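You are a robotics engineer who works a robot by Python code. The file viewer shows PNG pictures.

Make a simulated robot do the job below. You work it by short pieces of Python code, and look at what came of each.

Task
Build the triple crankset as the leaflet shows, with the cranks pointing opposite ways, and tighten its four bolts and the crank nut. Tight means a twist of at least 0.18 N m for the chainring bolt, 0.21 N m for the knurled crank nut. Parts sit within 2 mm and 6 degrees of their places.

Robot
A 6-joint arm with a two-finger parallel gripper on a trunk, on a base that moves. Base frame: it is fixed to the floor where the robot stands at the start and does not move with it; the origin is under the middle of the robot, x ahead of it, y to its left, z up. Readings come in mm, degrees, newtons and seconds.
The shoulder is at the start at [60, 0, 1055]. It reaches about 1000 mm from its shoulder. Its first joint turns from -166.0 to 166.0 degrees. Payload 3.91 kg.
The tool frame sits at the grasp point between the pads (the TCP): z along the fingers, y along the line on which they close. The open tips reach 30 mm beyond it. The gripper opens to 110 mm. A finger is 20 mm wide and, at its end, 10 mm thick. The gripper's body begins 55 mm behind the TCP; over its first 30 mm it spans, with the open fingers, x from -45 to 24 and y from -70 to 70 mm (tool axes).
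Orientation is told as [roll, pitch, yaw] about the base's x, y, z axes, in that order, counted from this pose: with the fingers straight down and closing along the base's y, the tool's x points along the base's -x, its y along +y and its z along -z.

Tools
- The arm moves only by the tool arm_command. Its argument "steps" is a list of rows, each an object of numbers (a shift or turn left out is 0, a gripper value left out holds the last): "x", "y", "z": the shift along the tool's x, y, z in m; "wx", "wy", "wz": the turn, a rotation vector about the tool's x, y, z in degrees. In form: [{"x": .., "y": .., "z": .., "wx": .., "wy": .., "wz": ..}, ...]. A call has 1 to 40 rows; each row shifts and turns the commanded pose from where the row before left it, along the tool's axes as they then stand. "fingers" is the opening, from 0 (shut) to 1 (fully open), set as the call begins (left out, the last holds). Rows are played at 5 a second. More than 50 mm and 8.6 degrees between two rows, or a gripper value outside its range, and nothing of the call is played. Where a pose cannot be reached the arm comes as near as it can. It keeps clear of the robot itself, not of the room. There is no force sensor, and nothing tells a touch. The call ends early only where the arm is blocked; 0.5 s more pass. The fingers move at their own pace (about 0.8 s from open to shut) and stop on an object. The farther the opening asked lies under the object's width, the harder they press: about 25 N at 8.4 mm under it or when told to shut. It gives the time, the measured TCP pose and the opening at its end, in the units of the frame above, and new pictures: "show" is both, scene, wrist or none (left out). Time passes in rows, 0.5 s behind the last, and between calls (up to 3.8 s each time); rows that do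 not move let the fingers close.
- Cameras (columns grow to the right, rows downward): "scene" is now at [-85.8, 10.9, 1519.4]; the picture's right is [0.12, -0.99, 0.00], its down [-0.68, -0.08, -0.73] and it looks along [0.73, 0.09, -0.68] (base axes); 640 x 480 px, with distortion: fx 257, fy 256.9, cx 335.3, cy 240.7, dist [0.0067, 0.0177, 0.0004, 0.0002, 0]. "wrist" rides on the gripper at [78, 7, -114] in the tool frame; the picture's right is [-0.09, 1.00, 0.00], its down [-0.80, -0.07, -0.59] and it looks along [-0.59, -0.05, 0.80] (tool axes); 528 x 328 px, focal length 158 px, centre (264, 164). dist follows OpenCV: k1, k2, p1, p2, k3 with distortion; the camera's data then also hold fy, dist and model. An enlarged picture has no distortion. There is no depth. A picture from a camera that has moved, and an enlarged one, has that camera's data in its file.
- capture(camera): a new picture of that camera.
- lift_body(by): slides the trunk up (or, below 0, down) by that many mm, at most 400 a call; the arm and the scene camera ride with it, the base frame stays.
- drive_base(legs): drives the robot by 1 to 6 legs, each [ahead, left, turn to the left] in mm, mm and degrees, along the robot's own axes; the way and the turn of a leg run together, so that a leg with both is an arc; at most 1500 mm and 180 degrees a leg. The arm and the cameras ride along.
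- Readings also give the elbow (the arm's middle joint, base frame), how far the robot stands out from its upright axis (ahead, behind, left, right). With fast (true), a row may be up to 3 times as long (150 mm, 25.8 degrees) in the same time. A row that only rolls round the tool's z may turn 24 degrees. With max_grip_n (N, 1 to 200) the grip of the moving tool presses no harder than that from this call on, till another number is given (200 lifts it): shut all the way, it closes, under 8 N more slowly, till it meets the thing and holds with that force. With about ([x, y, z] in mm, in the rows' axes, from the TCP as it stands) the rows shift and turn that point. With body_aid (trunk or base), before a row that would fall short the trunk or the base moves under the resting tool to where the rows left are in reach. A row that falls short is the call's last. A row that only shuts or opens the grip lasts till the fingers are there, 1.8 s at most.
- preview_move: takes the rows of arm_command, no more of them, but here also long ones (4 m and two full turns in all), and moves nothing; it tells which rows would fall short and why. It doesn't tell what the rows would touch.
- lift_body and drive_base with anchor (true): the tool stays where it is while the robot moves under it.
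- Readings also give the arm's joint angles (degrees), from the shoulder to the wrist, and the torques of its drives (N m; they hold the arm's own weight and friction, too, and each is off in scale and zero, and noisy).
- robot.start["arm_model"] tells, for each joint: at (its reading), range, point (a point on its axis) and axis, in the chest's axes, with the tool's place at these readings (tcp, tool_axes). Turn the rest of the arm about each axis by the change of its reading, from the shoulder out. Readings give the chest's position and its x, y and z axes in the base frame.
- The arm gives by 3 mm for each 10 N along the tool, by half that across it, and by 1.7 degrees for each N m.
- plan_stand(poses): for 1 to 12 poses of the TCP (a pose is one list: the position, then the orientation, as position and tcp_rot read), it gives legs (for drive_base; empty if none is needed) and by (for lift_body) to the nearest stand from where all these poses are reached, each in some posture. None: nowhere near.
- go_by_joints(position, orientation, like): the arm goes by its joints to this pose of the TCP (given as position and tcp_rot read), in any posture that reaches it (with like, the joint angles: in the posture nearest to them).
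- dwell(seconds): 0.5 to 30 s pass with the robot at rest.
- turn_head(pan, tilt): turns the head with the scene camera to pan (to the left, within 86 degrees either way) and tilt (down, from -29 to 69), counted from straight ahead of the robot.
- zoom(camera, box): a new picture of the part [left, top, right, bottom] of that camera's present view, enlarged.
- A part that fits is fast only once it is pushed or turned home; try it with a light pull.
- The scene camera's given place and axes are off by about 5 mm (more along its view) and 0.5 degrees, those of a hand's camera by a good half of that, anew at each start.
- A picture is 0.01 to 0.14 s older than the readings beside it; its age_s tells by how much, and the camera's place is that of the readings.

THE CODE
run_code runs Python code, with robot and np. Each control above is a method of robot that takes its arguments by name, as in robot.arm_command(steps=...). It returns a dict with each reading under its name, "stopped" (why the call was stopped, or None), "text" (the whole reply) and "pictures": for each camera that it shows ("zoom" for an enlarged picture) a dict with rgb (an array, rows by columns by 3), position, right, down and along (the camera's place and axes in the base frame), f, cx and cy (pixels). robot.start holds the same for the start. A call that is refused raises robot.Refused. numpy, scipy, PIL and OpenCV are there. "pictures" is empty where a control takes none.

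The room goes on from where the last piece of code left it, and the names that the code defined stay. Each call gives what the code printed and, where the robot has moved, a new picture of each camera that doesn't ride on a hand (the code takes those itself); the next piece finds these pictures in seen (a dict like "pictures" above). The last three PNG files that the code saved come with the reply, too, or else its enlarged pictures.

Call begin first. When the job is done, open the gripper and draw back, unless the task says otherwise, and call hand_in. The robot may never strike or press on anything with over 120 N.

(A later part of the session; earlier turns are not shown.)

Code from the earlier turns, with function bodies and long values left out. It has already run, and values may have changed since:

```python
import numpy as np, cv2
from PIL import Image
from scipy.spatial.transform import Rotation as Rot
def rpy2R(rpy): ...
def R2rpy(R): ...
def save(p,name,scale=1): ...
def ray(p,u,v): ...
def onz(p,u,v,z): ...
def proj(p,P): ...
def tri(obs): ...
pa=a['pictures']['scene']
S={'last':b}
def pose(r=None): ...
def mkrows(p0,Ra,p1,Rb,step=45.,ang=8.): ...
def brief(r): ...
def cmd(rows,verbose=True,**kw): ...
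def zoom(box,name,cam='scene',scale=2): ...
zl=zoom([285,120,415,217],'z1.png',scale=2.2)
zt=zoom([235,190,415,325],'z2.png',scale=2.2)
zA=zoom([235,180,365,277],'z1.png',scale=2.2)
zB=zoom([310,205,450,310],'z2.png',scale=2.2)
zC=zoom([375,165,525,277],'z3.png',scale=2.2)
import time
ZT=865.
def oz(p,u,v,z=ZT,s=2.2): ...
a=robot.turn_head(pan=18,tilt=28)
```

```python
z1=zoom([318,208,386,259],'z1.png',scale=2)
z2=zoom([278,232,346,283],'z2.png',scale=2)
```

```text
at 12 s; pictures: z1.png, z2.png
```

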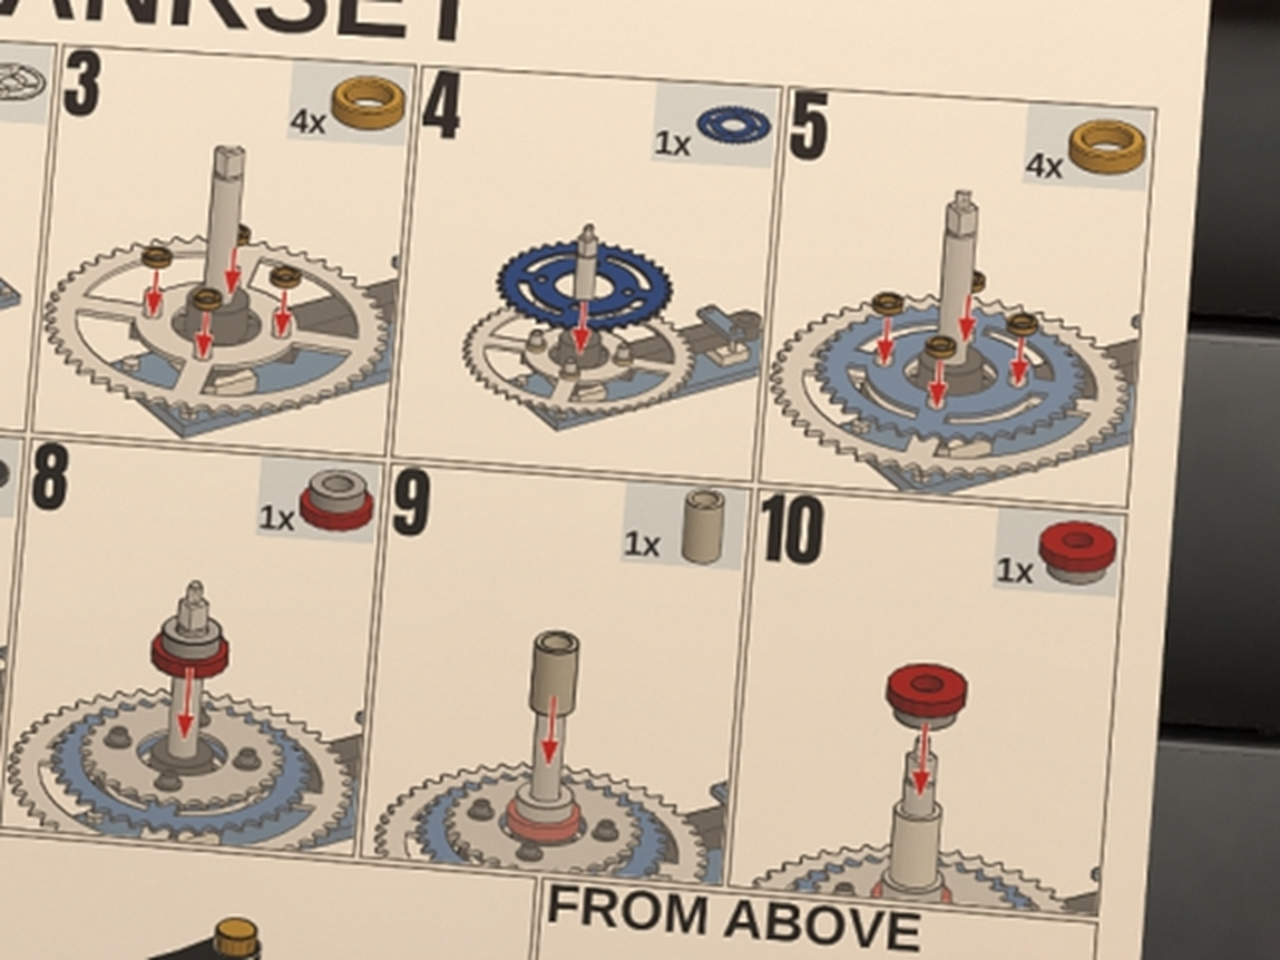

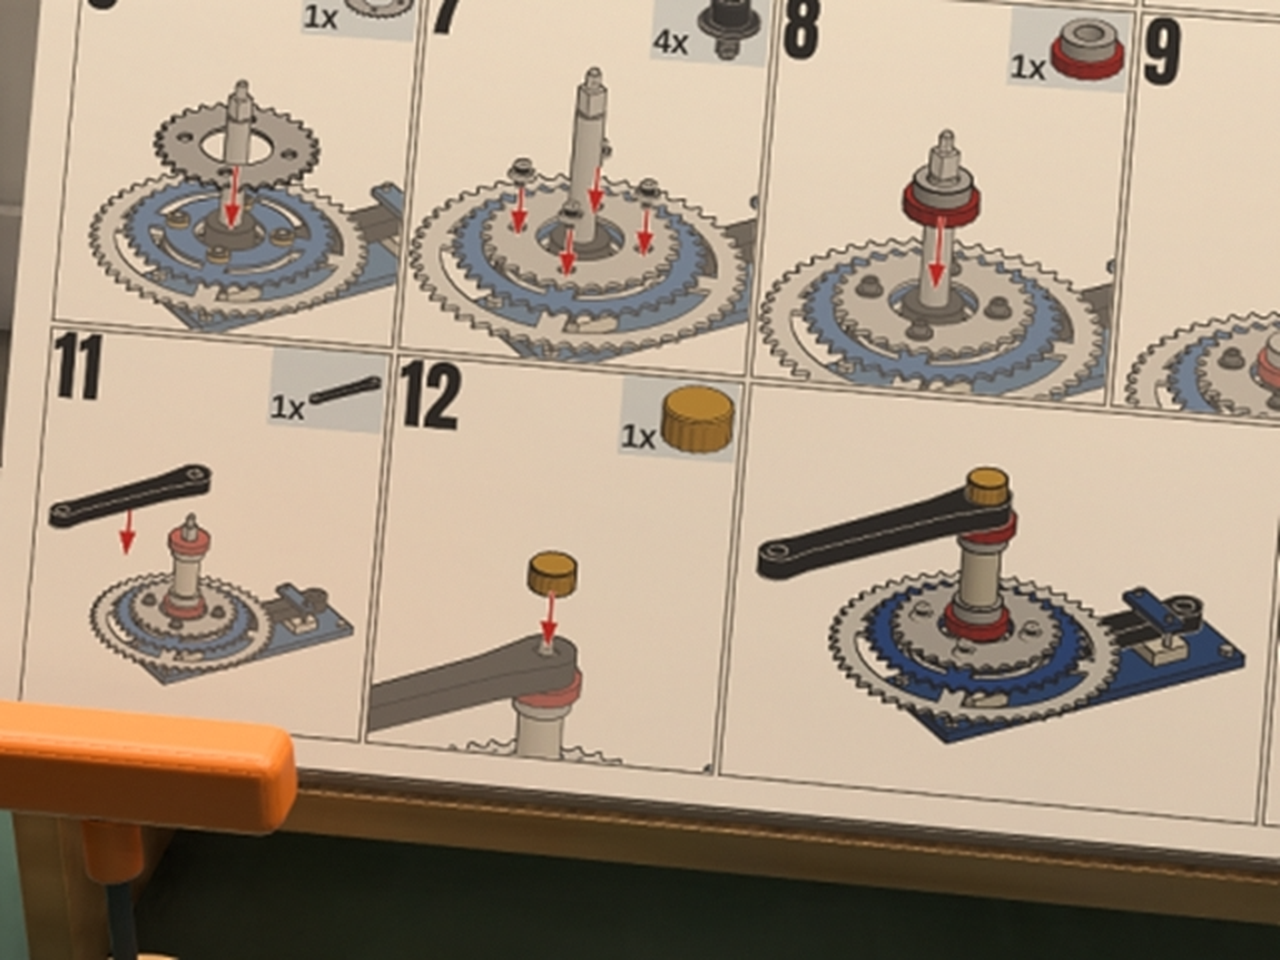

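```python
def goto(p,rpy=None,step=45.,ang=8.,verbose=True,**kw):
    p0,Ra=pose()
    Rb=Ra if rpy is None else (rpy2R(rpy) if np.ndim(rpy)==1 else rpy)
    rows=mkrows(p0,Ra,np.array(p,float),Rb,step,ang)
    for i in range(0,len(rows),40):
        r=cmd(rows[i:i+40],verbose=False,**kw)
        if r['stopped'] or 'out of reach' in r['text']: print(r['text']); break
    if verbose: print(brief(r))
    return r
def look_at(P):
    # head pan/tilt to centre P
    l=S['last']; hd=np.radians(l['robot x, y, heading'][2]); ch=np.array(l['chest position'])
    d=np.array(P,float)-ch; Rz=Rot.from_euler('z',-hd).as_matrix(); d=Rz@d-np.array([-170,0,500.])
    pan=np.degrees(np.arctan2(d[1],d[0])); tilt=np.degrees(np.arctan2(-d[2]-0,np.hypot(d[0],d[1])-40))
    r=robot.turn_head(pan=float(np.clip(pan,-86,86)),tilt=float(np.clip(tilt,-29,69))); S['last']=r; S['scene']=r['pictures']['scene']; return S['scene']
def zoom_at(P,w,name=None,cam='scene',scale=1.5):
    p=robot.capture(camera=cam)['pictures'][cam]
    u,v=proj(p,P)[0]; H,W=p['rgb'].shape[:2]; h=w*H/W
    u=np.clip(u,w/2,W-w/2); v=np.clip(v,h/2,H-h/2)
    z=robot.zoom(camera=cam,box=[float(u-w/2),float(v-h/2),float(u+w/2),float(v+h/2)])['pictures']['zoom']
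    if name: save(z,name,scale)
    return z
r=goto([60,550,1250],[0,0,0],fingers=0.0)
look_at([60,550,1300])
g1=zoom_at([60,550,1300],220,'z1.png')
r=goto([60,550,1250],[0,0,75])
g2=zoom_at([60,550,1300],220,'z2.png')
w=robot.capture(camera='wrist')['pictures']['wrist']; save(w,'w.png',2)
```

```text
t=13.4 p=[61.8, 545.9, 1248.1] rpy=[0.3, 0.0, 0.0] gap=0.2 q=[-96.7, 30.5, 0.0, 51.1, 0.0, 98.0, 96.6] stop=None
t=17.4 p=[59.8, 551.7, 1253.2] rpy=[-0.1, 0.1, 74.9] gap=0.2 q=[-96.7, 31.7, 0.0, 48.4, -0.1, 99.9, 21.9] stop=None
at 17 s; pictures: scene, z1.png, z2.png, w.png
```

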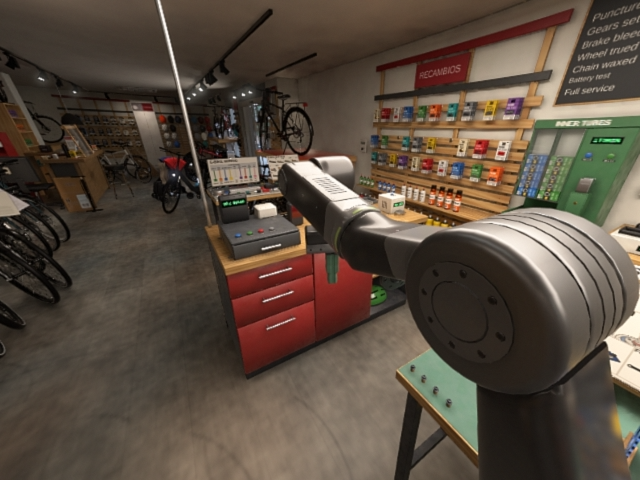

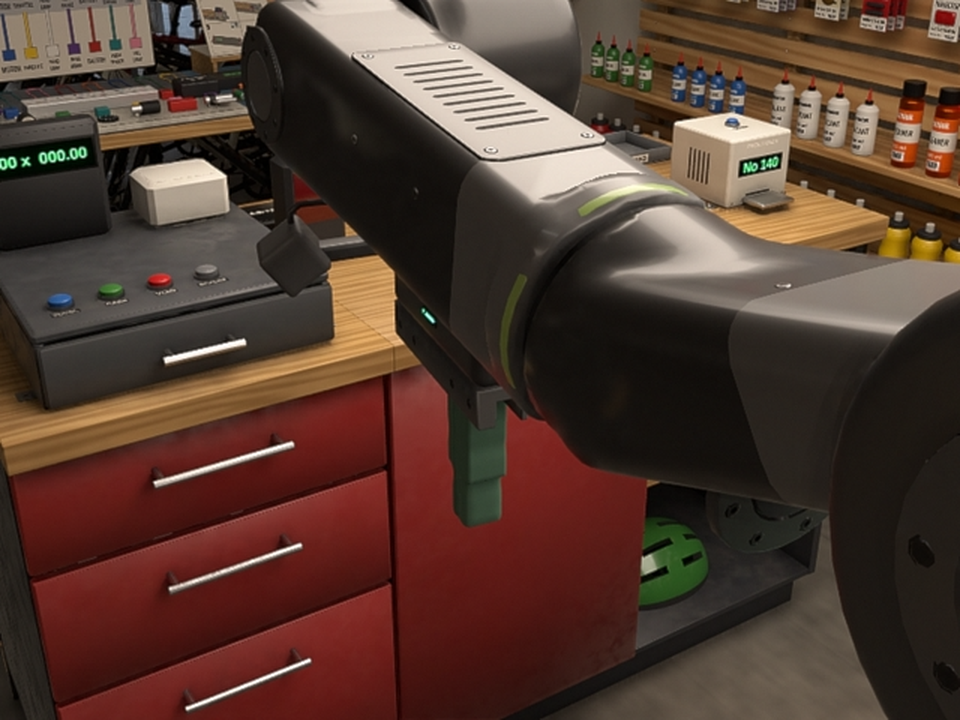

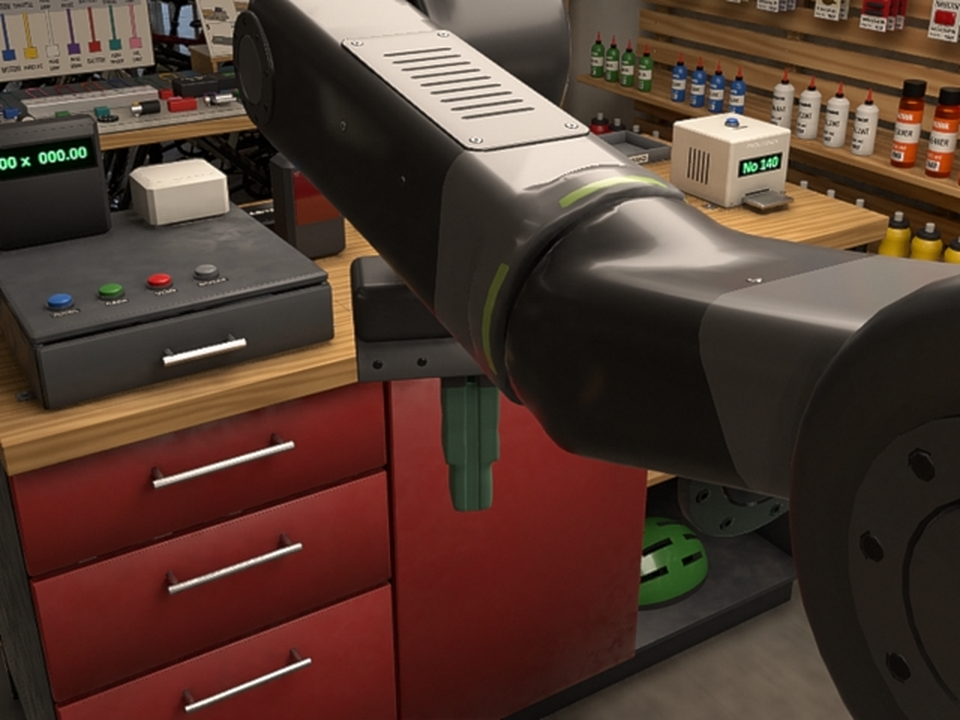

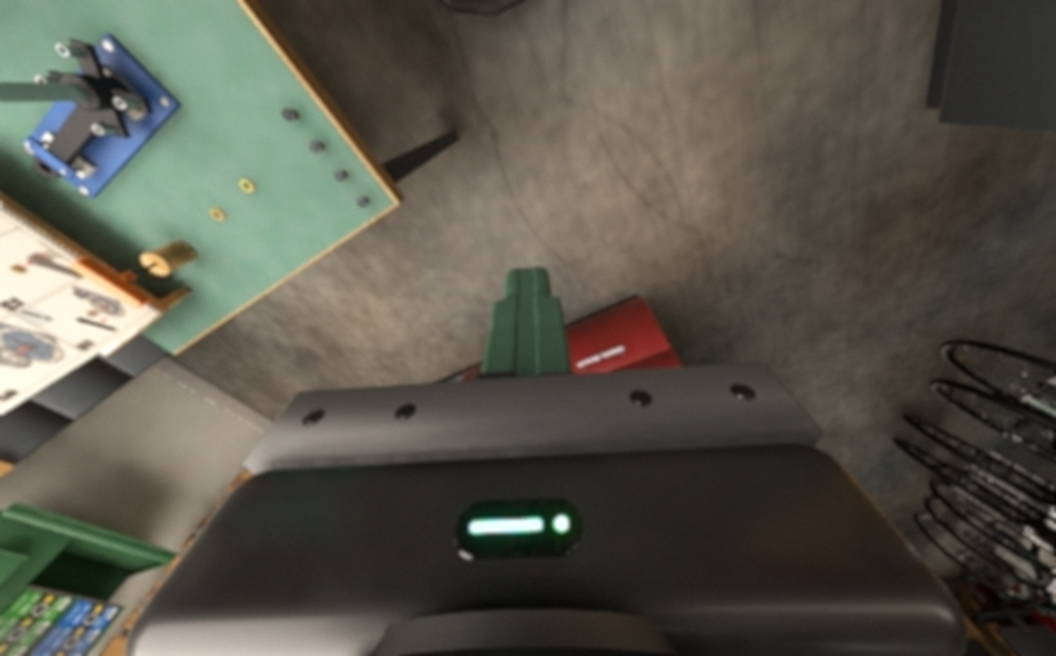

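```python
def dwell(s=0.5,verbose=True):
    r=robot.dwell(seconds=s); S['last']=r
    if verbose: print(brief(r))
    return r
r=goto([250,400,1200],[0,0,0],fingers=1.0)
for i in range(3): dwell(0.5)
for i in range(3): cmd([{'x':0.0}])
for i in range(4): cmd([{'x':0.0005}])
for i in range(4): cmd([{'x':-0.0005}])
for i in range(4): cmd([{'y':0.0005}])
for i in range(4): cmd([{'y':-0.0005}])
for i in range(4): cmd([{'z':0.0005}])
for i in range(4): cmd([{'z':-0.0005}])
```

```text
t=20.0 p=[250.6, 400.3, 1201.4] rpy=[0.0, 0.4, 0.0] gap=109.3 q=[-72.6, 17.4, 0.0, 76.2, 0.4, 86.5, 72.6] stop=None
t=20.5 p=[250.6, 400.4, 1201.4] rpy=[-0.1, 0.3, 0.0] gap=109.3 q=[-72.6, 17.4, 0.0, 76.2, 0.3, 86.5, 72.5] stop=None
t=21.0 p=[250.6, 400.4, 1201.5] rpy=[-0.1, 0.3, 0.1] gap=109.3 q=[-72.6, 17.4, 0.0, 76.2, 0.3, 86.5, 72.5] stop=None
t=21.5 p=[250.6, 400.4, 1201.5] rpy=[0.0, 0.3, 0.1] gap=109.3 q=[-72.6, 17.4, 0.0, 76.2, 0.3, 86.5, 72.5] stop=None
t=21.8 p=[250.6, 400.4, 1201.5] rpy=[-0.1, 0.3, 0.1] gap=109.3 q=[-72.6, 17.4, 0.0, 76.2, 0.3, 86.5, 72.5] stop=None
t=22.1 p=[250.6, 400.4, 1201.5] rpy=[-0.1, 0.3, 0.1] gap=109.3 q=[-72.6, 17.4, 0.0, 76.2, 0.3, 86.5, 72.5] stop=None
t=22.4 p=[250.6, 400.4, 1201.5] rpy=[0.0, 0.3, 0.1] gap=109.3 q=[-72.6, 17.4, 0.0, 76.2, 0.3, 86.5, 72.5] stop=None
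t=22.7 p=[250.6, 400.4, 1201.5] rpy=[-0.1, 0.3, 0.1] gap=109.3 q=[-72.6, 17.4, 0.0, 76.2, 0.3, 86.5, 72.5] stop=None
t=23.2 p=[249.6, 400.7, 1201.8] rpy=[-0.1, 0.3, 0.1] gap=109.3 q=[-72.8, 17.5, 0.0, 76.2, 0.3, 86.4, 72.7] stop=None
t=23.7 p=[249.9, 399.5, 1199.6] rpy=[-0.1, 0.3, 0.1] gap=109.3 q=[-72.9, 17.5, 0.0, 76.3, 0.3, 86.3, 72.8] stop=None
t=24.2 p=[249.4, 400.0, 1200.0] rpy=[0.0, 0.3, 0.1] gap=109.3 q=[-73.0, 17.5, 0.0, 76.2, 0.3, 86.4, 72.9] stop=None
t=24.5 p=[249.4, 400.0, 1200.0] rpy=[-0.1, 0.3, 0.1] gap=109.3 q=[-73.0, 17.5, 0.0, 76.2, 0.3, 86.4, 72.9] stop=None
t=24.9 p=[248.6, 400.6, 1199.8] rpy=[-0.1, 0.3, 0.1] gap=109.3 q=[-72.9, 17.6, 0.0, 76.2, 0.3, 86.3, 72.9] stop=None
t=25.6 p=[250.5, 400.2, 1200.9] rpy=[0.0, 0.3, 0.1] gap=109.3 q=[-72.9, 17.6, 0.0, 76.1, 0.3, 86.3, 72.8] stop=None
t=25.9 p=[250.2, 401.2, 1199.1] rpy=[-0.1, 0.3, 0.0] gap=109.3 q=[-72.8, 17.7, 0.0, 76.2, 0.3, 86.3, 72.8] stop=None
t=26.2 p=[250.1, 401.2, 1199.2] rpy=[-0.1, 0.3, 0.1] gap=109.3 q=[-72.8, 17.7, 0.0, 76.2, 0.3, 86.3, 72.8] stop=None
t=26.9 p=[251.4, 401.2, 1200.7] rpy=[0.0, 0.3, 0.0] gap=109.3 q=[-72.7, 17.7, 0.0, 76.1, 0.3, 86.3, 72.7] stop=None
t=27.3 p=[251.5, 401.2, 1200.6] rpy=[-0.1, 0.3, 0.0] gap=109.3 q=[-72.7, 17.7, 0.0, 76.1, 0.3, 86.3, 72.7] stop=None
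t=27.5 p=[251.5, 401.2, 1200.6] rpy=[-0.1, 0.3, 0.0] gap=109.3 q=[-72.7, 17.7, 0.0, 76.1, 0.3, 86.3, 72.7] stop=None
t=27.9 p=[251.0, 401.7, 1201.1] rpy=[0.0, 0.3, 0.1] gap=109.3 q=[-72.8, 17.7, 0.0, 76.0, 0.3, 86.3, 72.7] stop=None
t=28.2 p=[251.0, 401.7, 1201.0] rpy=[-0.1, 0.3, 0.1] gap=109.3 q=[-72.8, 17.7, 0.0, 76.0, 0.3, 86.3, 72.7] stop=None
t=28.5 p=[251.0, 401.7, 1201.0] rpy=[-0.1, 0.3, 0.1] gap=109.3 q=[-72.8, 17.7, 0.0, 76.0, 0.3, 86.3, 72.7] stop=None
t=29.2 p=[251.4, 400.7, 1201.1] rpy=[0.0, 0.3, 0.0] gap=109.3 q=[-72.7, 17.6, 0.0, 76.1, 0.3, 86.3, 72.7] stop=None
t=29.5 p=[251.9, 400.8, 1200.4] rpy=[-0.1, 0.3, 0.0] gap=109.3 q=[-72.7, 17.7, 0.0, 76.1, 0.3, 86.2, 72.6] stop=None
t=30.0 p=[251.9, 400.8, 1200.4] rpy=[-0.1, 0.3, 0.1] gap=109.3 q=[-72.7, 17.7, 0.0, 76.1, 0.3, 86.2, 72.6] stop=None
t=30.2 p=[251.9, 400.8, 1200.4] rpy=[-0.1, 0.3, 0.1] gap=109.3 q=[-72.7, 17.7, 0.0, 76.1, 0.3, 86.2, 72.6] stop=None
t=30.5 p=[251.9, 400.8, 1200.4] rpy=[0.0, 0.3, 0.1] gap=109.3 q=[-72.7, 17.7, 0.0, 76.1, 0.3, 86.2, 72.6] stop=None
t=30.8 p=[251.9, 400.8, 1200.5] rpy=[0.0, 0.3, 0.1] gap=109.3 q=[-72.7, 17.7, 0.0, 76.1, 0.3, 86.2, 72.6] stop=None
t=31.1 p=[251.9, 400.8, 1200.5] rpy=[-0.1, 0.3, 0.1] gap=109.3 q=[-72.7, 17.7, 0.0, 76.1, 0.3, 86.2, 72.6] stop=None
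t=31.5 p=[250.6, 400.4, 1200.7] rpy=[-0.1, 0.3, 0.1] gap=109.3 q=[-72.8, 17.6, 0.0, 76.4, 0.3, 86.1, 72.7] stop=None
t=31.9 p=[251.0, 400.5, 1199.4] rpy=[0.0, 0.3, 0.1] gap=109.3 q=[-72.7, 17.6, 0.0, 76.3, 0.3, 86.2, 72.6] stop=None
at 32 s; pictures: scene
```

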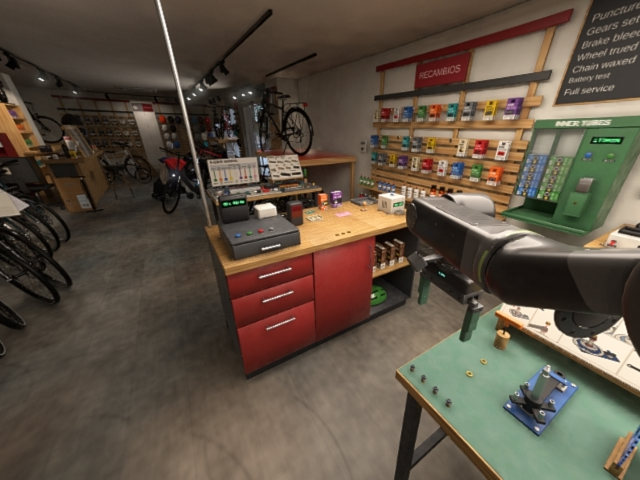

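```python
from PIL import ImageDraw, ImageFont
def ortho(p,c,z,half,res=None,N=900,ang=0.):
    # top view on plane z; up = direction ang (deg from +x), left = 90 deg from it
    res=2*half/N
    a=np.radians(ang); e1=np.array([np.cos(a),np.sin(a),0]); e2=np.array([-np.sin(a),np.cos(a),0])
    ii,jj=np.mgrid[0:N,0:N]
    P=np.array([c[0],c[1],z])+((N/2-ii)*res)[...,None]*e1+((N/2-jj)*res)[...,None]*e2
    uv=proj(p,P.reshape(-1,3)).reshape(N,N,2).astype(np.float32)
    return cv2.remap(p['rgb'],uv[...,0]-0.5,uv[...,1]-0.5,cv2.INTER_CUBIC)
r=goto([540,295,1130],[0,0,9])
dwell(0.5)
w=robot.capture(camera='wrist')['pictures']['wrist']; save(w,'w.png',2)
z1=zoom_at([490,295,900],120,'z1.png',cam='wrist',scale=2.4)
print({k:(v if k!='rgb' else v.shape) for k,v in z1.items()})
```

```text
t=34.5 p=[541.7, 298.0, 1129.8] rpy=[0.0, -0.2, 8.7] gap=109.3 q=[-38.4, 35.6, 0.0, 62.2, -0.1, 82.0, 29.7] stop=None
t=35.0 p=[541.8, 298.0, 1129.8] rpy=[0.0, -0.2, 8.6] gap=109.3 q=[-38.4, 35.6, 0.0, 62.2, -0.1, 82.0, 29.8] stop=None
{'position': array([ 461.6,  292.6, 1241.3]), 'right': array([-0.0626,  0.998 , -0.0014]), 'down': array([0.8004, 0.051 , 0.5972]), 'along': array([ 0.5961,  0.0363, -0.8021]), 'f': 696.2, 'cx': 261.4, 'cy': 597.2, 'age_s': 0.019, 'rgb': (328, 528, 3)}
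at 35 s; pictures: scene, w.png, z1.png
```

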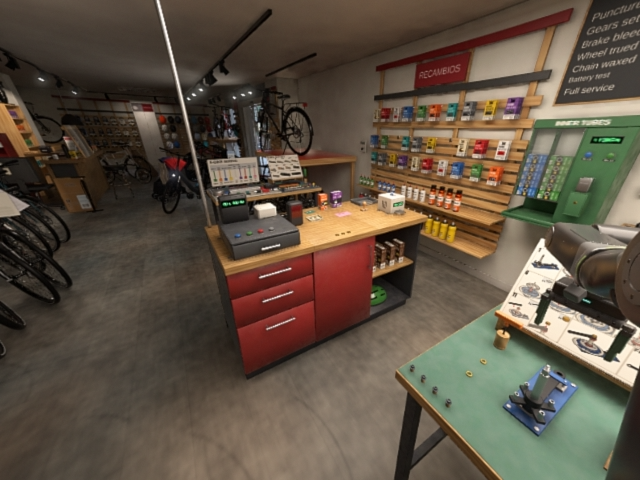

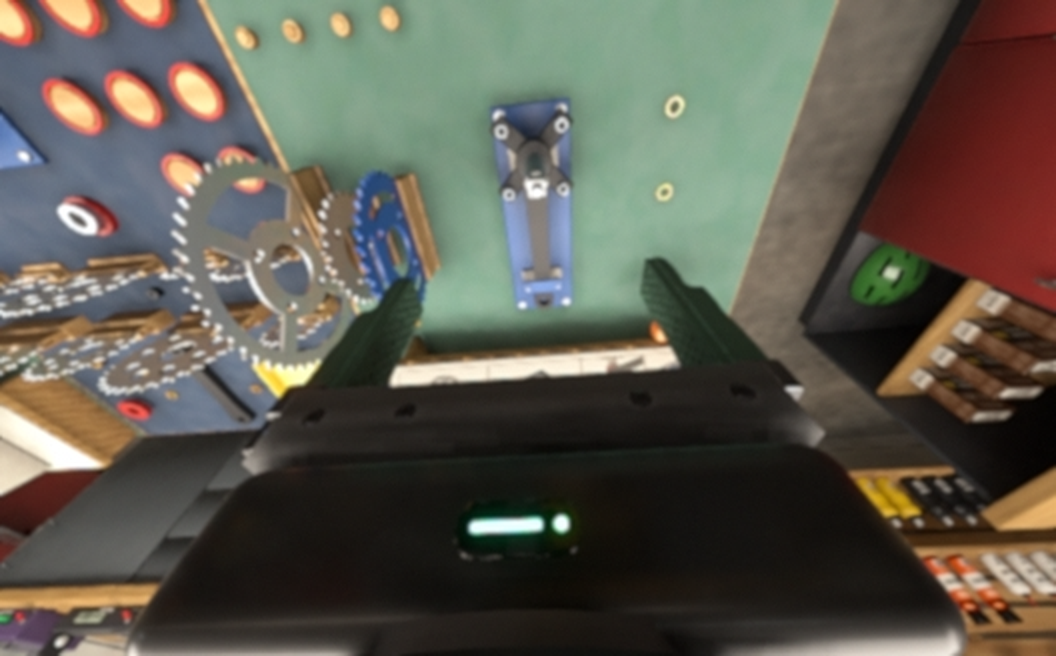

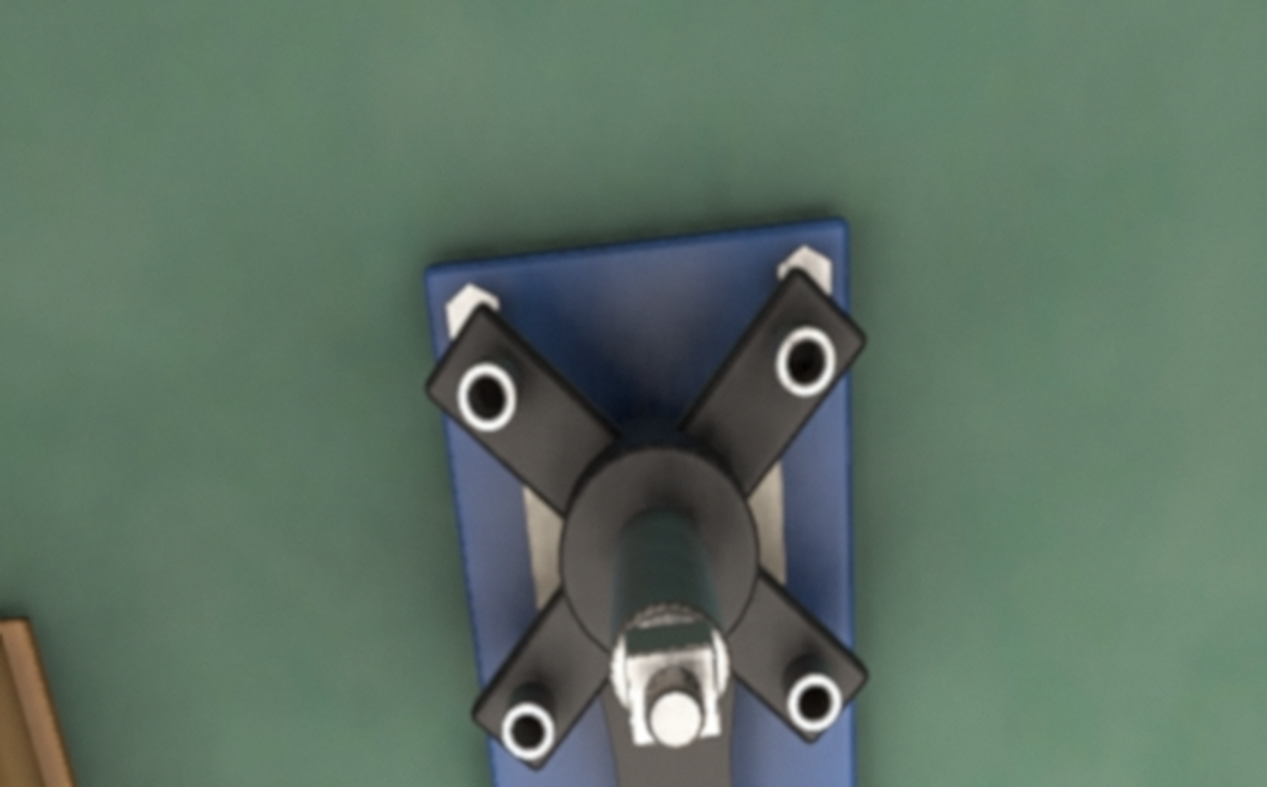

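```python
def T(*obs):
    X,e=tri([(p,u/s,v/s) for p,u,v,s in obs]); return np.round(X,1),np.round(e,1)
print('spindle top',T((z1,675,719,2.4),(zt,730,243,2.2)))
for nm,a_,b_ in [('near right',(487,396),(780,493)),('near left',(805,361),(660,474)),('far right',(527,730),(806,413)),('far left',(814,701),(692,395))]:
    print(nm,T((z1,*a_,2.4),(zt,*b_,2.2)))
print('plate corner',T((z1,428,268,2.4),(zt,798,603,2.2)),T((z1,846,218,2.4),(zt,630,575,2.2)))
print('spacers',T((w,674,106,2),(zt,424,519,2.2)),T((w,664,192,2),(zt,475,405,2.2)))
print('leaflet TL',T((pa,0,0,1),(zl,160,51,2.2)) if 0 else '')
t=time.time(); zz=robot.zoom(camera='wrist',box=[200,20,288,74]); print(time.time()-t, zz['text'])
t=time.time(); zz=robot.capture(camera='wrist'); print(time.time()-t)
look_at([520,290,900])
```

```text
spindle top (array([ 516.1,  303.6, 1009.2]), array([1.8, 1.8]))
near right (array([491.3, 271. , 898.3]), array([1.7, 1.7]))
near left (array([483.1, 325.6, 896.8]), array([1.3, 1.3]))
far right (array([546.5, 279.9, 896.4]), array([2.3, 2.3]))
far left (array([538.6, 334.7, 894.8]), array([1.4, 1.4]))
plate corner (array([475.5, 255.9, 849.1]), array([1.6, 1.6])) (array([463.2, 334.4, 847.4]), array([0.5, 0.5]))
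spacers (array([463.5, 443.1, 841.7]), array([0.2, 0.2])) (array([547.4, 461.8, 837.3]), array([0.1, 0.1]))
leaflet TL 
0.6195883750915527 6.00 times; it has an f, cx and cy of its own
0.5840651988983154
at 37 s; pictures: scene, 070_zoom.png
```

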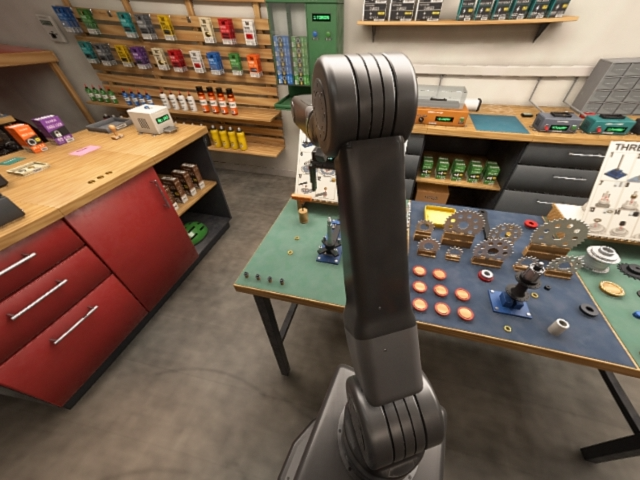

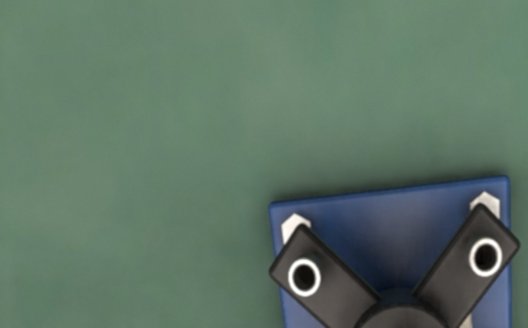

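```python
import pickle
def cap(cam='wrist'):
    r=robot.capture(camera=cam); return r['pictures'][cam]
def zbox(p,P,w,cam='wrist'):
    u,v=proj(p,P)[0]; H,W=p['rgb'].shape[:2]; h=w*H/W
    u=np.clip(u,w/2,W-w/2); v=np.clip(v,h/2,H-h/2)
    return robot.zoom(camera=cam,box=[float(u-w/2),float(v-h/2),float(u+w/2),float(v+h/2)])['pictures']['zoom']
def inview(p,P,m=8):
    P=np.array(P,float)
    if (P-p['position'])@p['along']<20: return False
    u,v=proj(p,P)[0]; H,W=p['rgb'].shape[:2]
    return m<u<W-m and m<v<H-m
def body_hidden(p,P):
    u,v=proj(p,P)[0]
    return v>194-(u-150)*0.06-4 and 70<u<480 and (130<u<410 or v>225)
def shoot(targets,w=88):
    p=cap('wrist'); zs=[]
    for P in targets:
        if not inview(p,P,4) or body_hidden(p,P): continue
        if any(inview(z,P,55) for z in zs): continue
        zs.append(zbox(p,P,w))
    return dict(full=p,zs=zs,tcp=np.array(S['last']['position']),rpy=np.array(S['last']['tcp_rot']),gap=S['last']['finger_gap'])
LM={'p0':[491.3,271,897],'p1':[483.1,325.6,897],'p2':[546.5,279.9,897],'p3':[538.6,334.7,897],'top':[516.1,303.6,1009],'s0':[463.5,443.1,843],'s1':[547.4,461.8,843]}
for i,(u,v) in enumerate([(938,755),(1045,773),(1153,794),(1262,814),(917,854),(1029,875),(1142,897),(1257,919)]): LM['g%d'%i]=oz(zt,u,v,852)
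print(LM)
CAL=[]
poses=[([540,295,1130],[0,0,9]),([590,310,1080],[0,0,9]),([500,300,1080],[0,0,60]),([500,380,1080],[0,0,100]),([440,300,1080],[0,0,150]),([430,290,1100],[0,0,190]),
       ([480,300,1100],[0,0,100]),([500,240,1110],[0,0,20]),([500,250,1100],[0,0,-40]),([510,250,1100],[0,0,-90]),([450,300,1100],[0,25,0]),([500,330,1120],[20,10,9]),([480,270,1120],[-20,10,9])]
for P,rp in poses:
    goto(P,rp,verbose=False); dwell(0.5)
    CAL.append(shoot(list(LM.values())))
print([len(c['zs']) for c in CAL])
def sheet(ims,name,cols=4,wd=400):
    ims=[cv2.resize(i,(wd,int(wd*i.shape[0]/i.shape[1])),interpolation=cv2.INTER_AREA) for i in ims]
    h=max(i.shape[0] for i in ims); rows=(len(ims)+cols-1)//cols
    A=np.zeros((rows*h,cols*wd,3),np.uint8)
    for k,i in enumerate(ims): A[(k//cols)*h:(k//cols)*h+i.shape[0],(k%cols)*wd:(k%cols+1)*wd]=i
    Image.fromarray(A).save(name)
sheet([c['full']['rgb'] for c in CAL],'s.png',4,396)
```

```text
{'p0': [491.3, 271, 897], 'p1': [483.1, 325.6, 897], 'p2': [546.5, 279.9, 897], 'p3': [538.6, 334.7, 897], 'top': [516.1, 303.6, 1009], 's0': [463.5, 443.1, 843], 's1': [547.4, 461.8, 843], 'g0': array([415.6, 171.1, 852. ]), 'g1': array([423.5, 127.4, 852. ]), 'g2': array([429.9,  83.6, 852. ]), 'g3': array([436.9,  40.3, 852. ]), 'g4': array([366., 163., 852.]), 'g5': array([373.3, 119. , 852. ]), 'g6': array([380.2,  75.3, 852. ]), 'g7': array([387.3,  31.6, 852. ])}
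t=37.6 p=[541.3, 295.6, 1128.9] rpy=[-0.2, -0.2, 9.0] gap=109.3 q=[-38.2, 35.4, 0.0, 62.4, -0.1, 82.0, 29.1] stop=None
t=39.0 p=[589.6, 311.2, 1079.6] rpy=[0.4, 0.1, 9.2] gap=109.3 q=[-36.4, 43.9, 0.0, 56.2, 0.4, 79.7, 27.1] stop=None
t=41.5 p=[498.6, 294.3, 1083.5] rpy=[0.0, 0.2, 60.2] gap=109.3 q=[-40.9, 33.2, 0.0, 73.7, 0.0, 73.2, -19.4] stop=None
t=43.4 p=[500.1, 383.0, 1078.3] rpy=[-0.3, 0.2, 99.7] gap=109.3 q=[-47.4, 40.0, 0.0, 63.2, -0.3, 76.6, -52.3] stop=None
t=45.8 p=[441.0, 297.5, 1081.4] rpy=[-0.1, -0.3, 150.3] gap=109.3 q=[-45.5, 27.9, 0.0, 82.2, 0.4, 69.7, -104.9] stop=None
t=47.6 p=[429.8, 290.8, 1101.0] rpy=[0.1, -0.5, -170.0] gap=109.3 q=[-46.0, 25.4, 0.0, 82.6, 0.1, 72.4, -144.0] stop=None
t=51.0 p=[479.8, 300.6, 1098.3] rpy=[-0.6, 0.2, 99.8] gap=109.3 q=[-42.9, 30.7, 0.0, 75.2, -0.4, 73.6, -56.8] stop=None
t=53.9 p=[501.1, 240.3, 1108.5] rpy=[0.1, 0.0, 20.1] gap=109.3 q=[-36.0, 28.5, 0.0, 76.5, 0.2, 75.0, 15.7] stop=None
t=56.3 p=[498.7, 248.6, 1101.1] rpy=[0.0, 0.0, -39.6] gap=109.3 q=[-36.9, 29.3, 0.0, 76.7, -0.1, 74.0, 76.6] stop=None
t=58.6 p=[510.6, 251.3, 1100.9] rpy=[-0.3, -0.3, -90.3] gap=109.3 q=[-36.3, 30.9, 0.0, 74.5, -0.1, 74.9, 126.7] stop=None
t=62.0 p=[450.6, 298.4, 1101.5] rpy=[0.3, 24.8, 0.2] gap=109.3 q=[-38.4, 37.0, 0.0, 65.1, 15.4, 97.2, 37.6] stop=None
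t=63.9 p=[500.5, 331.2, 1118.3] rpy=[19.7, 10.1, 8.8] gap=109.3 q=[-35.1, 34.7, 0.0, 64.0, 22.3, 81.8, 24.7] stop=None
t=66.0 p=[478.6, 269.5, 1117.1] rpy=[-19.9, 9.7, 9.0] gap=109.3 q=[-44.4, 36.0, 0.0, 67.9, -10.7, 95.4, 34.5] stop=None
[6, 6, 6, 7, 13, 9, 4, 6, 7, 4, 8, 9, 8]
at 66 s; pictures: scene, s.png
```

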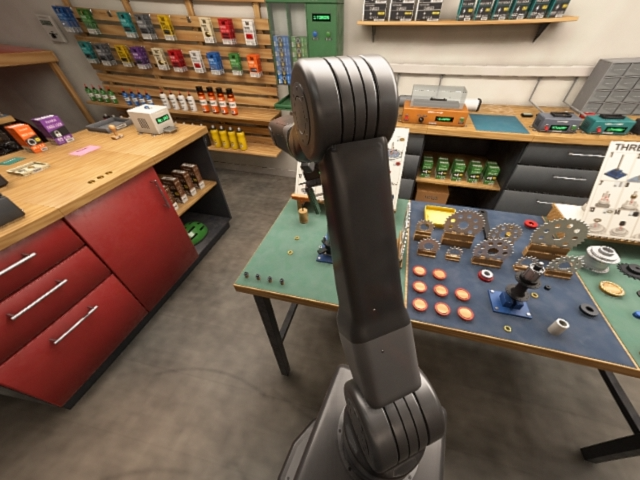

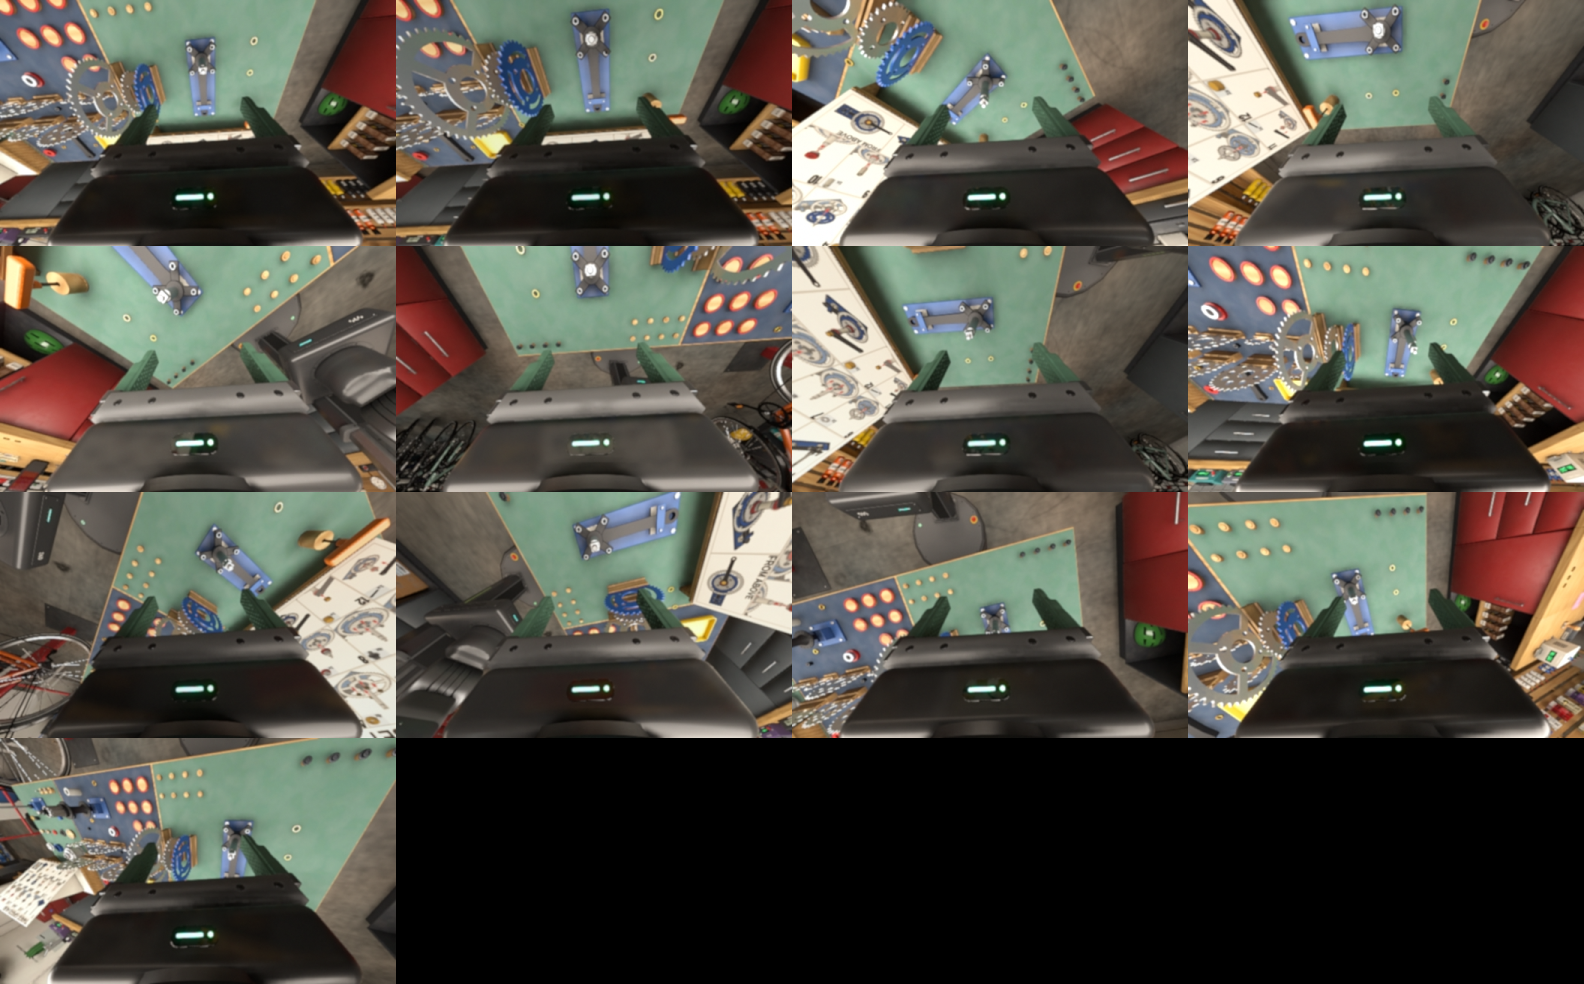

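```python
def best_zoom(c,P,m=25):
    best=None;bd=1e9
    for z in c['zs']:
        if inview(z,P,m):
            u,v=proj(z,P)[0]; H,W=z['rgb'].shape[:2]; d=-min(u,W-u,v,H-v)
            if d<bd: best,bd=z,d
    return best
ims=[]
for c in CAL[:13:2]:
    for k in ['p0','p1','p2','p3','top','s0','s1','g0','g3','g5']:
        z=best_zoom(c,LM[k]); P=LM[k]
        ims.append(ortho(z,P,P[2],14,N=140) if z is not None else np.zeros((140,140,3),np.uint8))
sheet(ims,'s.png',10,140)
```

```text
at 66 s; pictures: s.png
```

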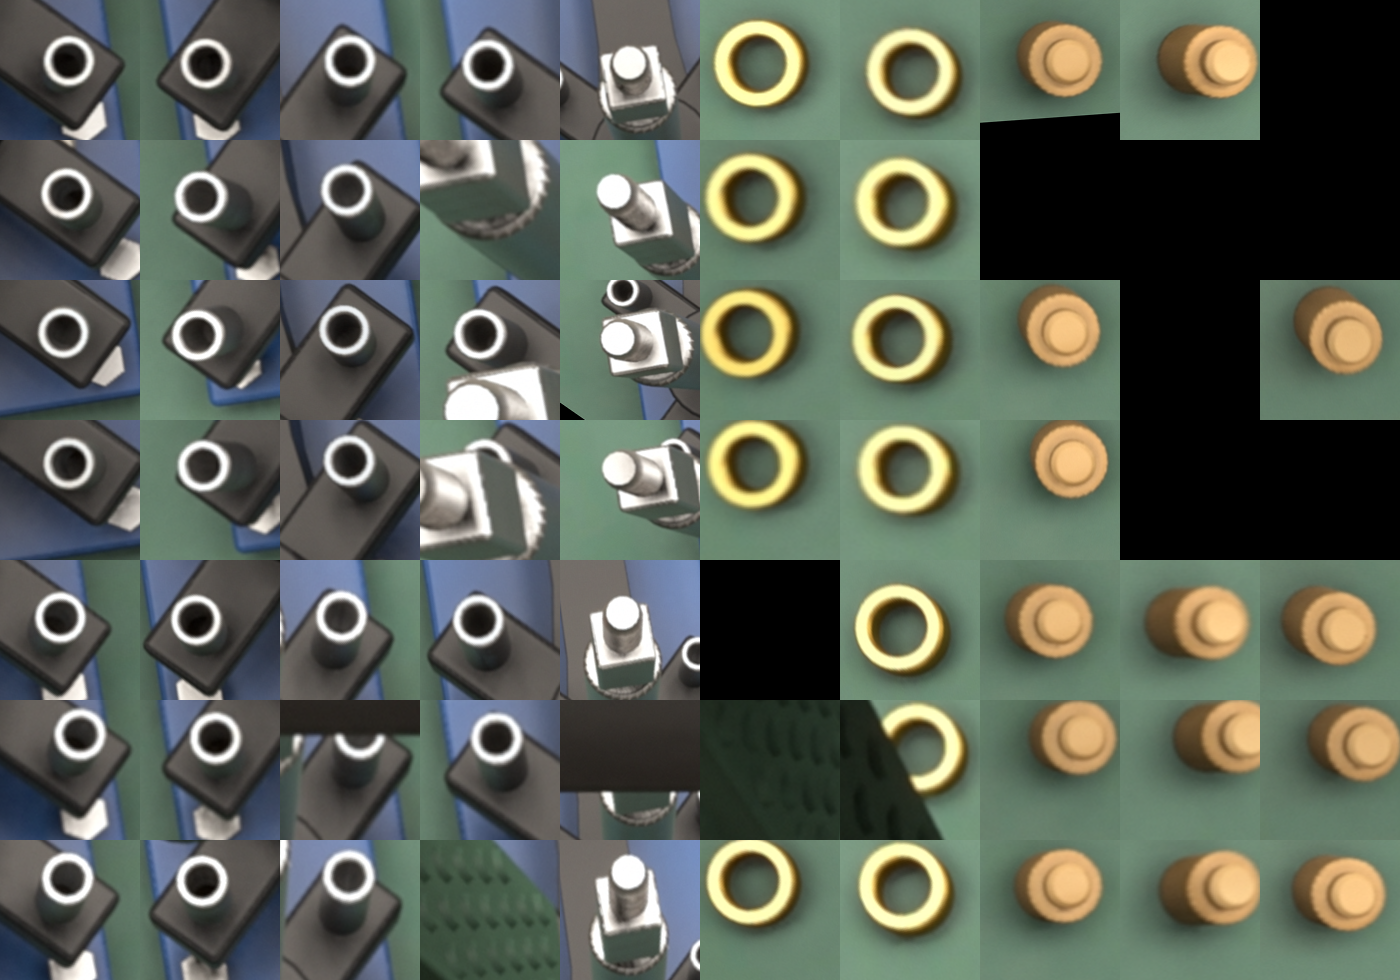

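```python
from scipy.optimize import least_squares
from scipy import ndimage as ndi
def ringT(ri,ro,res,pad=1.2,blur=0.25,inner=True):
    n=int((ro+pad)/res); y,x=np.mgrid[-n:n+1,-n:n+1]; r=np.hypot(x,y)*res
    from scipy.special import erf
    t=0.5*(1+erf((ro-r)/blur/1.414))
    if ri>0 and inner: t=t*0.5*(1+erf((r-ri)/blur/1.414))
    m=(r<=ro+pad)&(r>=ri-pad if inner else r>=ri)
    return t.astype(np.float32),m.astype(np.float32)
def mncc(I,t,m):
    n=m.sum(); t0=(t-(t*m).sum()/n)*m
    num=cv2.matchTemplate(I,t0.astype(np.float32),cv2.TM_CCORR)
    s1=cv2.matchTemplate(I,m,cv2.TM_CCORR); s2=cv2.matchTemplate(I*I,m,cv2.TM_CCORR)
    return num/np.sqrt(np.maximum(s2-s1*s1/n,n*4.0))/np.sqrt((t0**2).sum())
def peak(C):
    i,j=np.unravel_index(np.argmax(C),C.shape); v=C[i,j]; di=dj=0.
    if 0<i<C.shape[0]-1: di=0.5*(C[i-1,j]-C[i+1,j])/(C[i-1,j]-2*v+C[i+1,j]-1e-9)
    if 0<j<C.shape[1]-1: dj=0.5*(C[i,j-1]-C[i,j+1])/(C[i,j-1]-2*v+C[i,j+1]-1e-9)
    return i+di,j+dj,float(v)
def find_ring(z,P,ri,ro,search=6,wts=(1,0,0),sign=1,inner=True,res=0.1,pad=1.2):
    t,m=ringT(ri,ro,res,pad=pad,inner=inner); N=t.shape[0]+2*int(search/res)+1; half=N*res/2
    O=ortho(z,P,P[2],half,N=N).astype(np.float32); I=sign*(O@np.array(wts,np.float32)); I=(I-I.mean()).astype(np.float32)
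    i,j,v=peak(mncc(I,t,m)); i+=t.shape[0]//2; j+=t.shape[0]//2
    return np.array([P[0]+(N/2-i)*res,P[1]+(N/2-j)*res,P[2]]),v
KIND={'p':dict(ri=3.3,ro=4.9,wts=(.33,.33,.33)),'t':dict(ri=0,ro=3.6,wts=(.33,.33,.33),pad=0.8),'s':dict(ri=5.5,ro=8.4,wts=(1,0,0)),'g':dict(ri=5.8,ro=7.2,wts=(1,0,0),inner=False)}
def camR(p):
    R=np.stack([p['right'],p['down'],p['along']],1).astype(float); U,_,Vt=np.linalg.svd(R); return U@Vt
def npt(z,X):
    u,v=proj(z,X)[0]; return np.array([(u-z['cx'])/z['f'],(v-z['cy'])/z['f']])
def withpose(z,pos,R):
    q=dict(z); q['position']=np.array(pos); q['right'],q['down'],q['along']=R[:,0],R[:,1],R[:,2]; return q
def detect(c,names,search=6,thr=0.8,pose_=None):
    out={}
    cc=c if pose_ is None else dict(zs=[withpose(z,*pose_) for z in c['zs']])
    for k in names:
        z=best_zoom(cc,LM[k])
        if z is None: continue
        X,v=find_ring(z,np.array(LM[k],float),search=search,**KIND[k[0]])
        if v>thr: out[k]=(npt(z,X),v)
    return out
LM['top']=[517.5,305,1009]
for k in LM:
    if k[0]=='g': LM[k]=np.array(LM[k])+[1.5,-2,-1]
for c in CAL: c['obs']=detect(c,list(LM),search=7)
for c in CAL: print({k:round(v[1],2) for k,v in c['obs'].items()})
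def BA(CAL,names,sp=0.5,sr=0.06,so=0.0004,m0=np.zeros(6)):
    nL=len(names); nC=len(CAL); ix={k:i for i,k in enumerate(names)}
    Rs=[camR(c['full']) for c in CAL]; ps=[np.array(c['full']['position']) for c in CAL]
    def unpack(x):
        m=x[:6]; L=x[6:6+3*nL].reshape(-1,3); D=x[6+3*nL:].reshape(-1,6); out=[]
        Rm=Rot.from_rotvec(np.radians(m[3:])).as_matrix()
        for i in range(nC):
            out.append((ps[i]+D[i,:3]+Rs[i]@m[:3], Rot.from_rotvec(np.radians(D[i,3:])).as_matrix()@Rs[i]@Rm))
        return m,L,D,out
    def f(x,split=False):
        m,L,D,out=unpack(x); r=[]
        for (p,R),c in zip(out,CAL):
            for k,(n,v) in c['obs'].items():
                if k not in ix: continue
                q=R.T@(L[ix[k]]-p); r.append((q[:2]/q[2]-n)/so/(2 if k[0] in 'gs' else 1))
        r=np.concatenate(r)
        if split: return r
        return np.concatenate([r,(D[:,:3]/sp).ravel(),(D[:,3:]/sr).ravel(),m[:3]/3,m[3:]/0.5])
    x0=np.concatenate([m0,np.array([LM[k] for k in names],float).ravel(),np.zeros(6*nC)])
    s=least_squares(f,x0,loss='soft_l1',f_scale=2)
    cov=np.linalg.pinv(s.jac.T@s.jac)
    return unpack(s.x),f(s.x,True),np.sqrt(np.diag(cov))
np.set_printoptions(precision=2,suppress=True,linewidth=170)
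names=[k for k in LM if sum(k in c['obs'] for c in CAL)>=3]
(m,L,D,outp),res_,sd=BA(CAL,names)
print('mount',m,sd[:6]); print('rms',np.sqrt(np.mean(res_**2)),np.abs(res_).max())
for k,l in zip(names,L): print(k,l)
print(D)
```

```text
{'p0': 0.93, 'p1': 0.93, 'p2': 0.93, 'p3': 0.91, 's0': 0.93, 's1': 0.93, 'g0': 0.97, 'g1': 0.97, 'g2': 0.98, 'g3': 0.96}
{'p0': 0.91, 'p1': 0.91, 'p2': 0.9, 'p3': 0.9, 's0': 0.91, 's1': 0.91}
{'p0': 0.9, 'p1': 0.9, 'p2': 0.89, 'top': 0.94, 's0': 0.89, 's1': 0.87}
{'p0': 0.9, 'p1': 0.91, 'p2': 0.89, 'p3': 0.89, 's0': 0.9, 's1': 0.89}
{'p0': 0.92, 'p1': 0.92, 'p2': 0.9, 'p3': 0.89, 'top': 0.84, 's0': 0.89, 's1': 0.88, 'g0': 0.97, 'g1': 0.97, 'g2': 0.98, 'g4': 0.97, 'g5': 0.96, 'g6': 0.97, 'g7': 0.95}
{'p0': 0.92, 'p1': 0.92, 'p2': 0.89, 'p3': 0.9, 's0': 0.9, 'g0': 0.97, 'g1': 0.97, 'g2': 0.97, 'g3': 0.96, 'g4': 0.96, 'g5': 0.96, 'g6': 0.96, 'g7': 0.94}
{'p0': 0.91, 'p1': 0.92, 'p2': 0.9, 'top': 0.89, 's0': 0.89, 's1': 0.88, 'g0': 0.97, 'g4': 0.91}
{'p0': 0.91, 'p1': 0.92, 'p2': 0.9, 'top': 0.94, 's0': 0.9, 'g0': 0.98, 'g1': 0.98, 'g2': 0.98, 'g3': 0.97}
{'p0': 0.92, 'p1': 0.92, 'p2': 0.91, 'p3': 0.88, 'top': 0.84, 's1': 0.92, 'g0': 0.97, 'g1': 0.97, 'g2': 0.97, 'g3': 0.95, 'g4': 0.97, 'g5': 0.96, 'g6': 0.96, 'g7': 0.95}
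{'p0': 0.92, 'p1': 0.9, 'p2': 0.92, 'p3': 0.91, 'g0': 0.97, 'g1': 0.95, 'g2': 0.96, 'g3': 0.93, 'g4': 0.95, 'g5': 0.94, 'g6': 0.94, 'g7': 0.92}
{'p0': 0.9, 'p1': 0.92, 'p3': 0.88, 'g0': 0.97, 'g1': 0.96, 'g2': 0.97, 'g4': 0.96, 'g5': 0.97, 'g6': 0.97}
{'p0': 0.92, 'p1': 0.92, 'p3': 0.9, 'top': 0.82, 's0': 0.93, 's1': 0.92, 'g0': 0.98, 'g1': 0.97, 'g2': 0.98, 'g4': 0.97, 'g5': 0.97, 'g6': 0.97, 'g7': 0.86}
{'p0': 0.9, 'p1': 0.9, 'p2': 0.88, 'top': 0.92, 's0': 0.92, 's1': 0.9, 'g0': 0.97, 'g1': 0.96, 'g2': 0.97, 'g3': 0.95, 'g4': 0.97, 'g5': 0.96, 'g6': 0.96, 'g7': 0.95}
mount [-0.79 -1.59  5.28 -0.03  0.29 -0.11] [0.23 0.59 0.8  0.04 0.07 0.1 ]
rms 0.22485175760260925 1.1785034595382382
p0 [494.17 271.89 906.85]
p1 [485.61 324.85 906.88]
p2 [547.1  280.48 907.01]
p3 [538.56 333.42 906.8 ]
top [ 516.39  302.71 1019.  ]
s0 [466.46 439.62 854.09]
s1 [545.53 455.44 854.3 ]
g0 [421.55 171.03 857.67]
g1 [428.6  127.71 857.76]
g2 [435.55  84.34 857.77]
g3 [442.64  40.86 857.58]
g4 [372.31 163.11 857.81]
g5 [379.34 119.7  857.69]
g6 [386.27  76.36 857.76]
g7 [393.47  33.16 857.72]
[[ 0.1  -0.39  0.78 -0.04 -0.01 -0.03]
 [-0.55  0.2   0.18  0.02  0.03 -0.04]
 [ 0.68  0.22 -0.1   0.03 -0.   -0.04]
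 [ 0.37  0.55 -0.24  0.02 -0.02  0.01]
 [ 0.32 -0.84  0.5   0.04 -0.05  0.04]
 [ 0.69  0.56 -0.26  0.02 -0.04  0.09]
 [-1.15  0.86  0.22  0.    0.1   0.02]
 [-0.04  0.08 -0.3   0.    0.05 -0.02]
 [ 0.58 -1.11  0.67 -0.06 -0.07  0.03]
 [ 0.14 -0.22 -0.14  0.   -0.02  0.02]
 [-0.49  0.32 -0.11  0.04  0.06 -0.08]
 [-0.4  -0.45 -0.05 -0.04  0.01 -0.1 ]
 [-0.49 -0.05 -1.54 -0.05  0.01  0.11]]
at 66 s; pictures: none, as the robot has not moved
```

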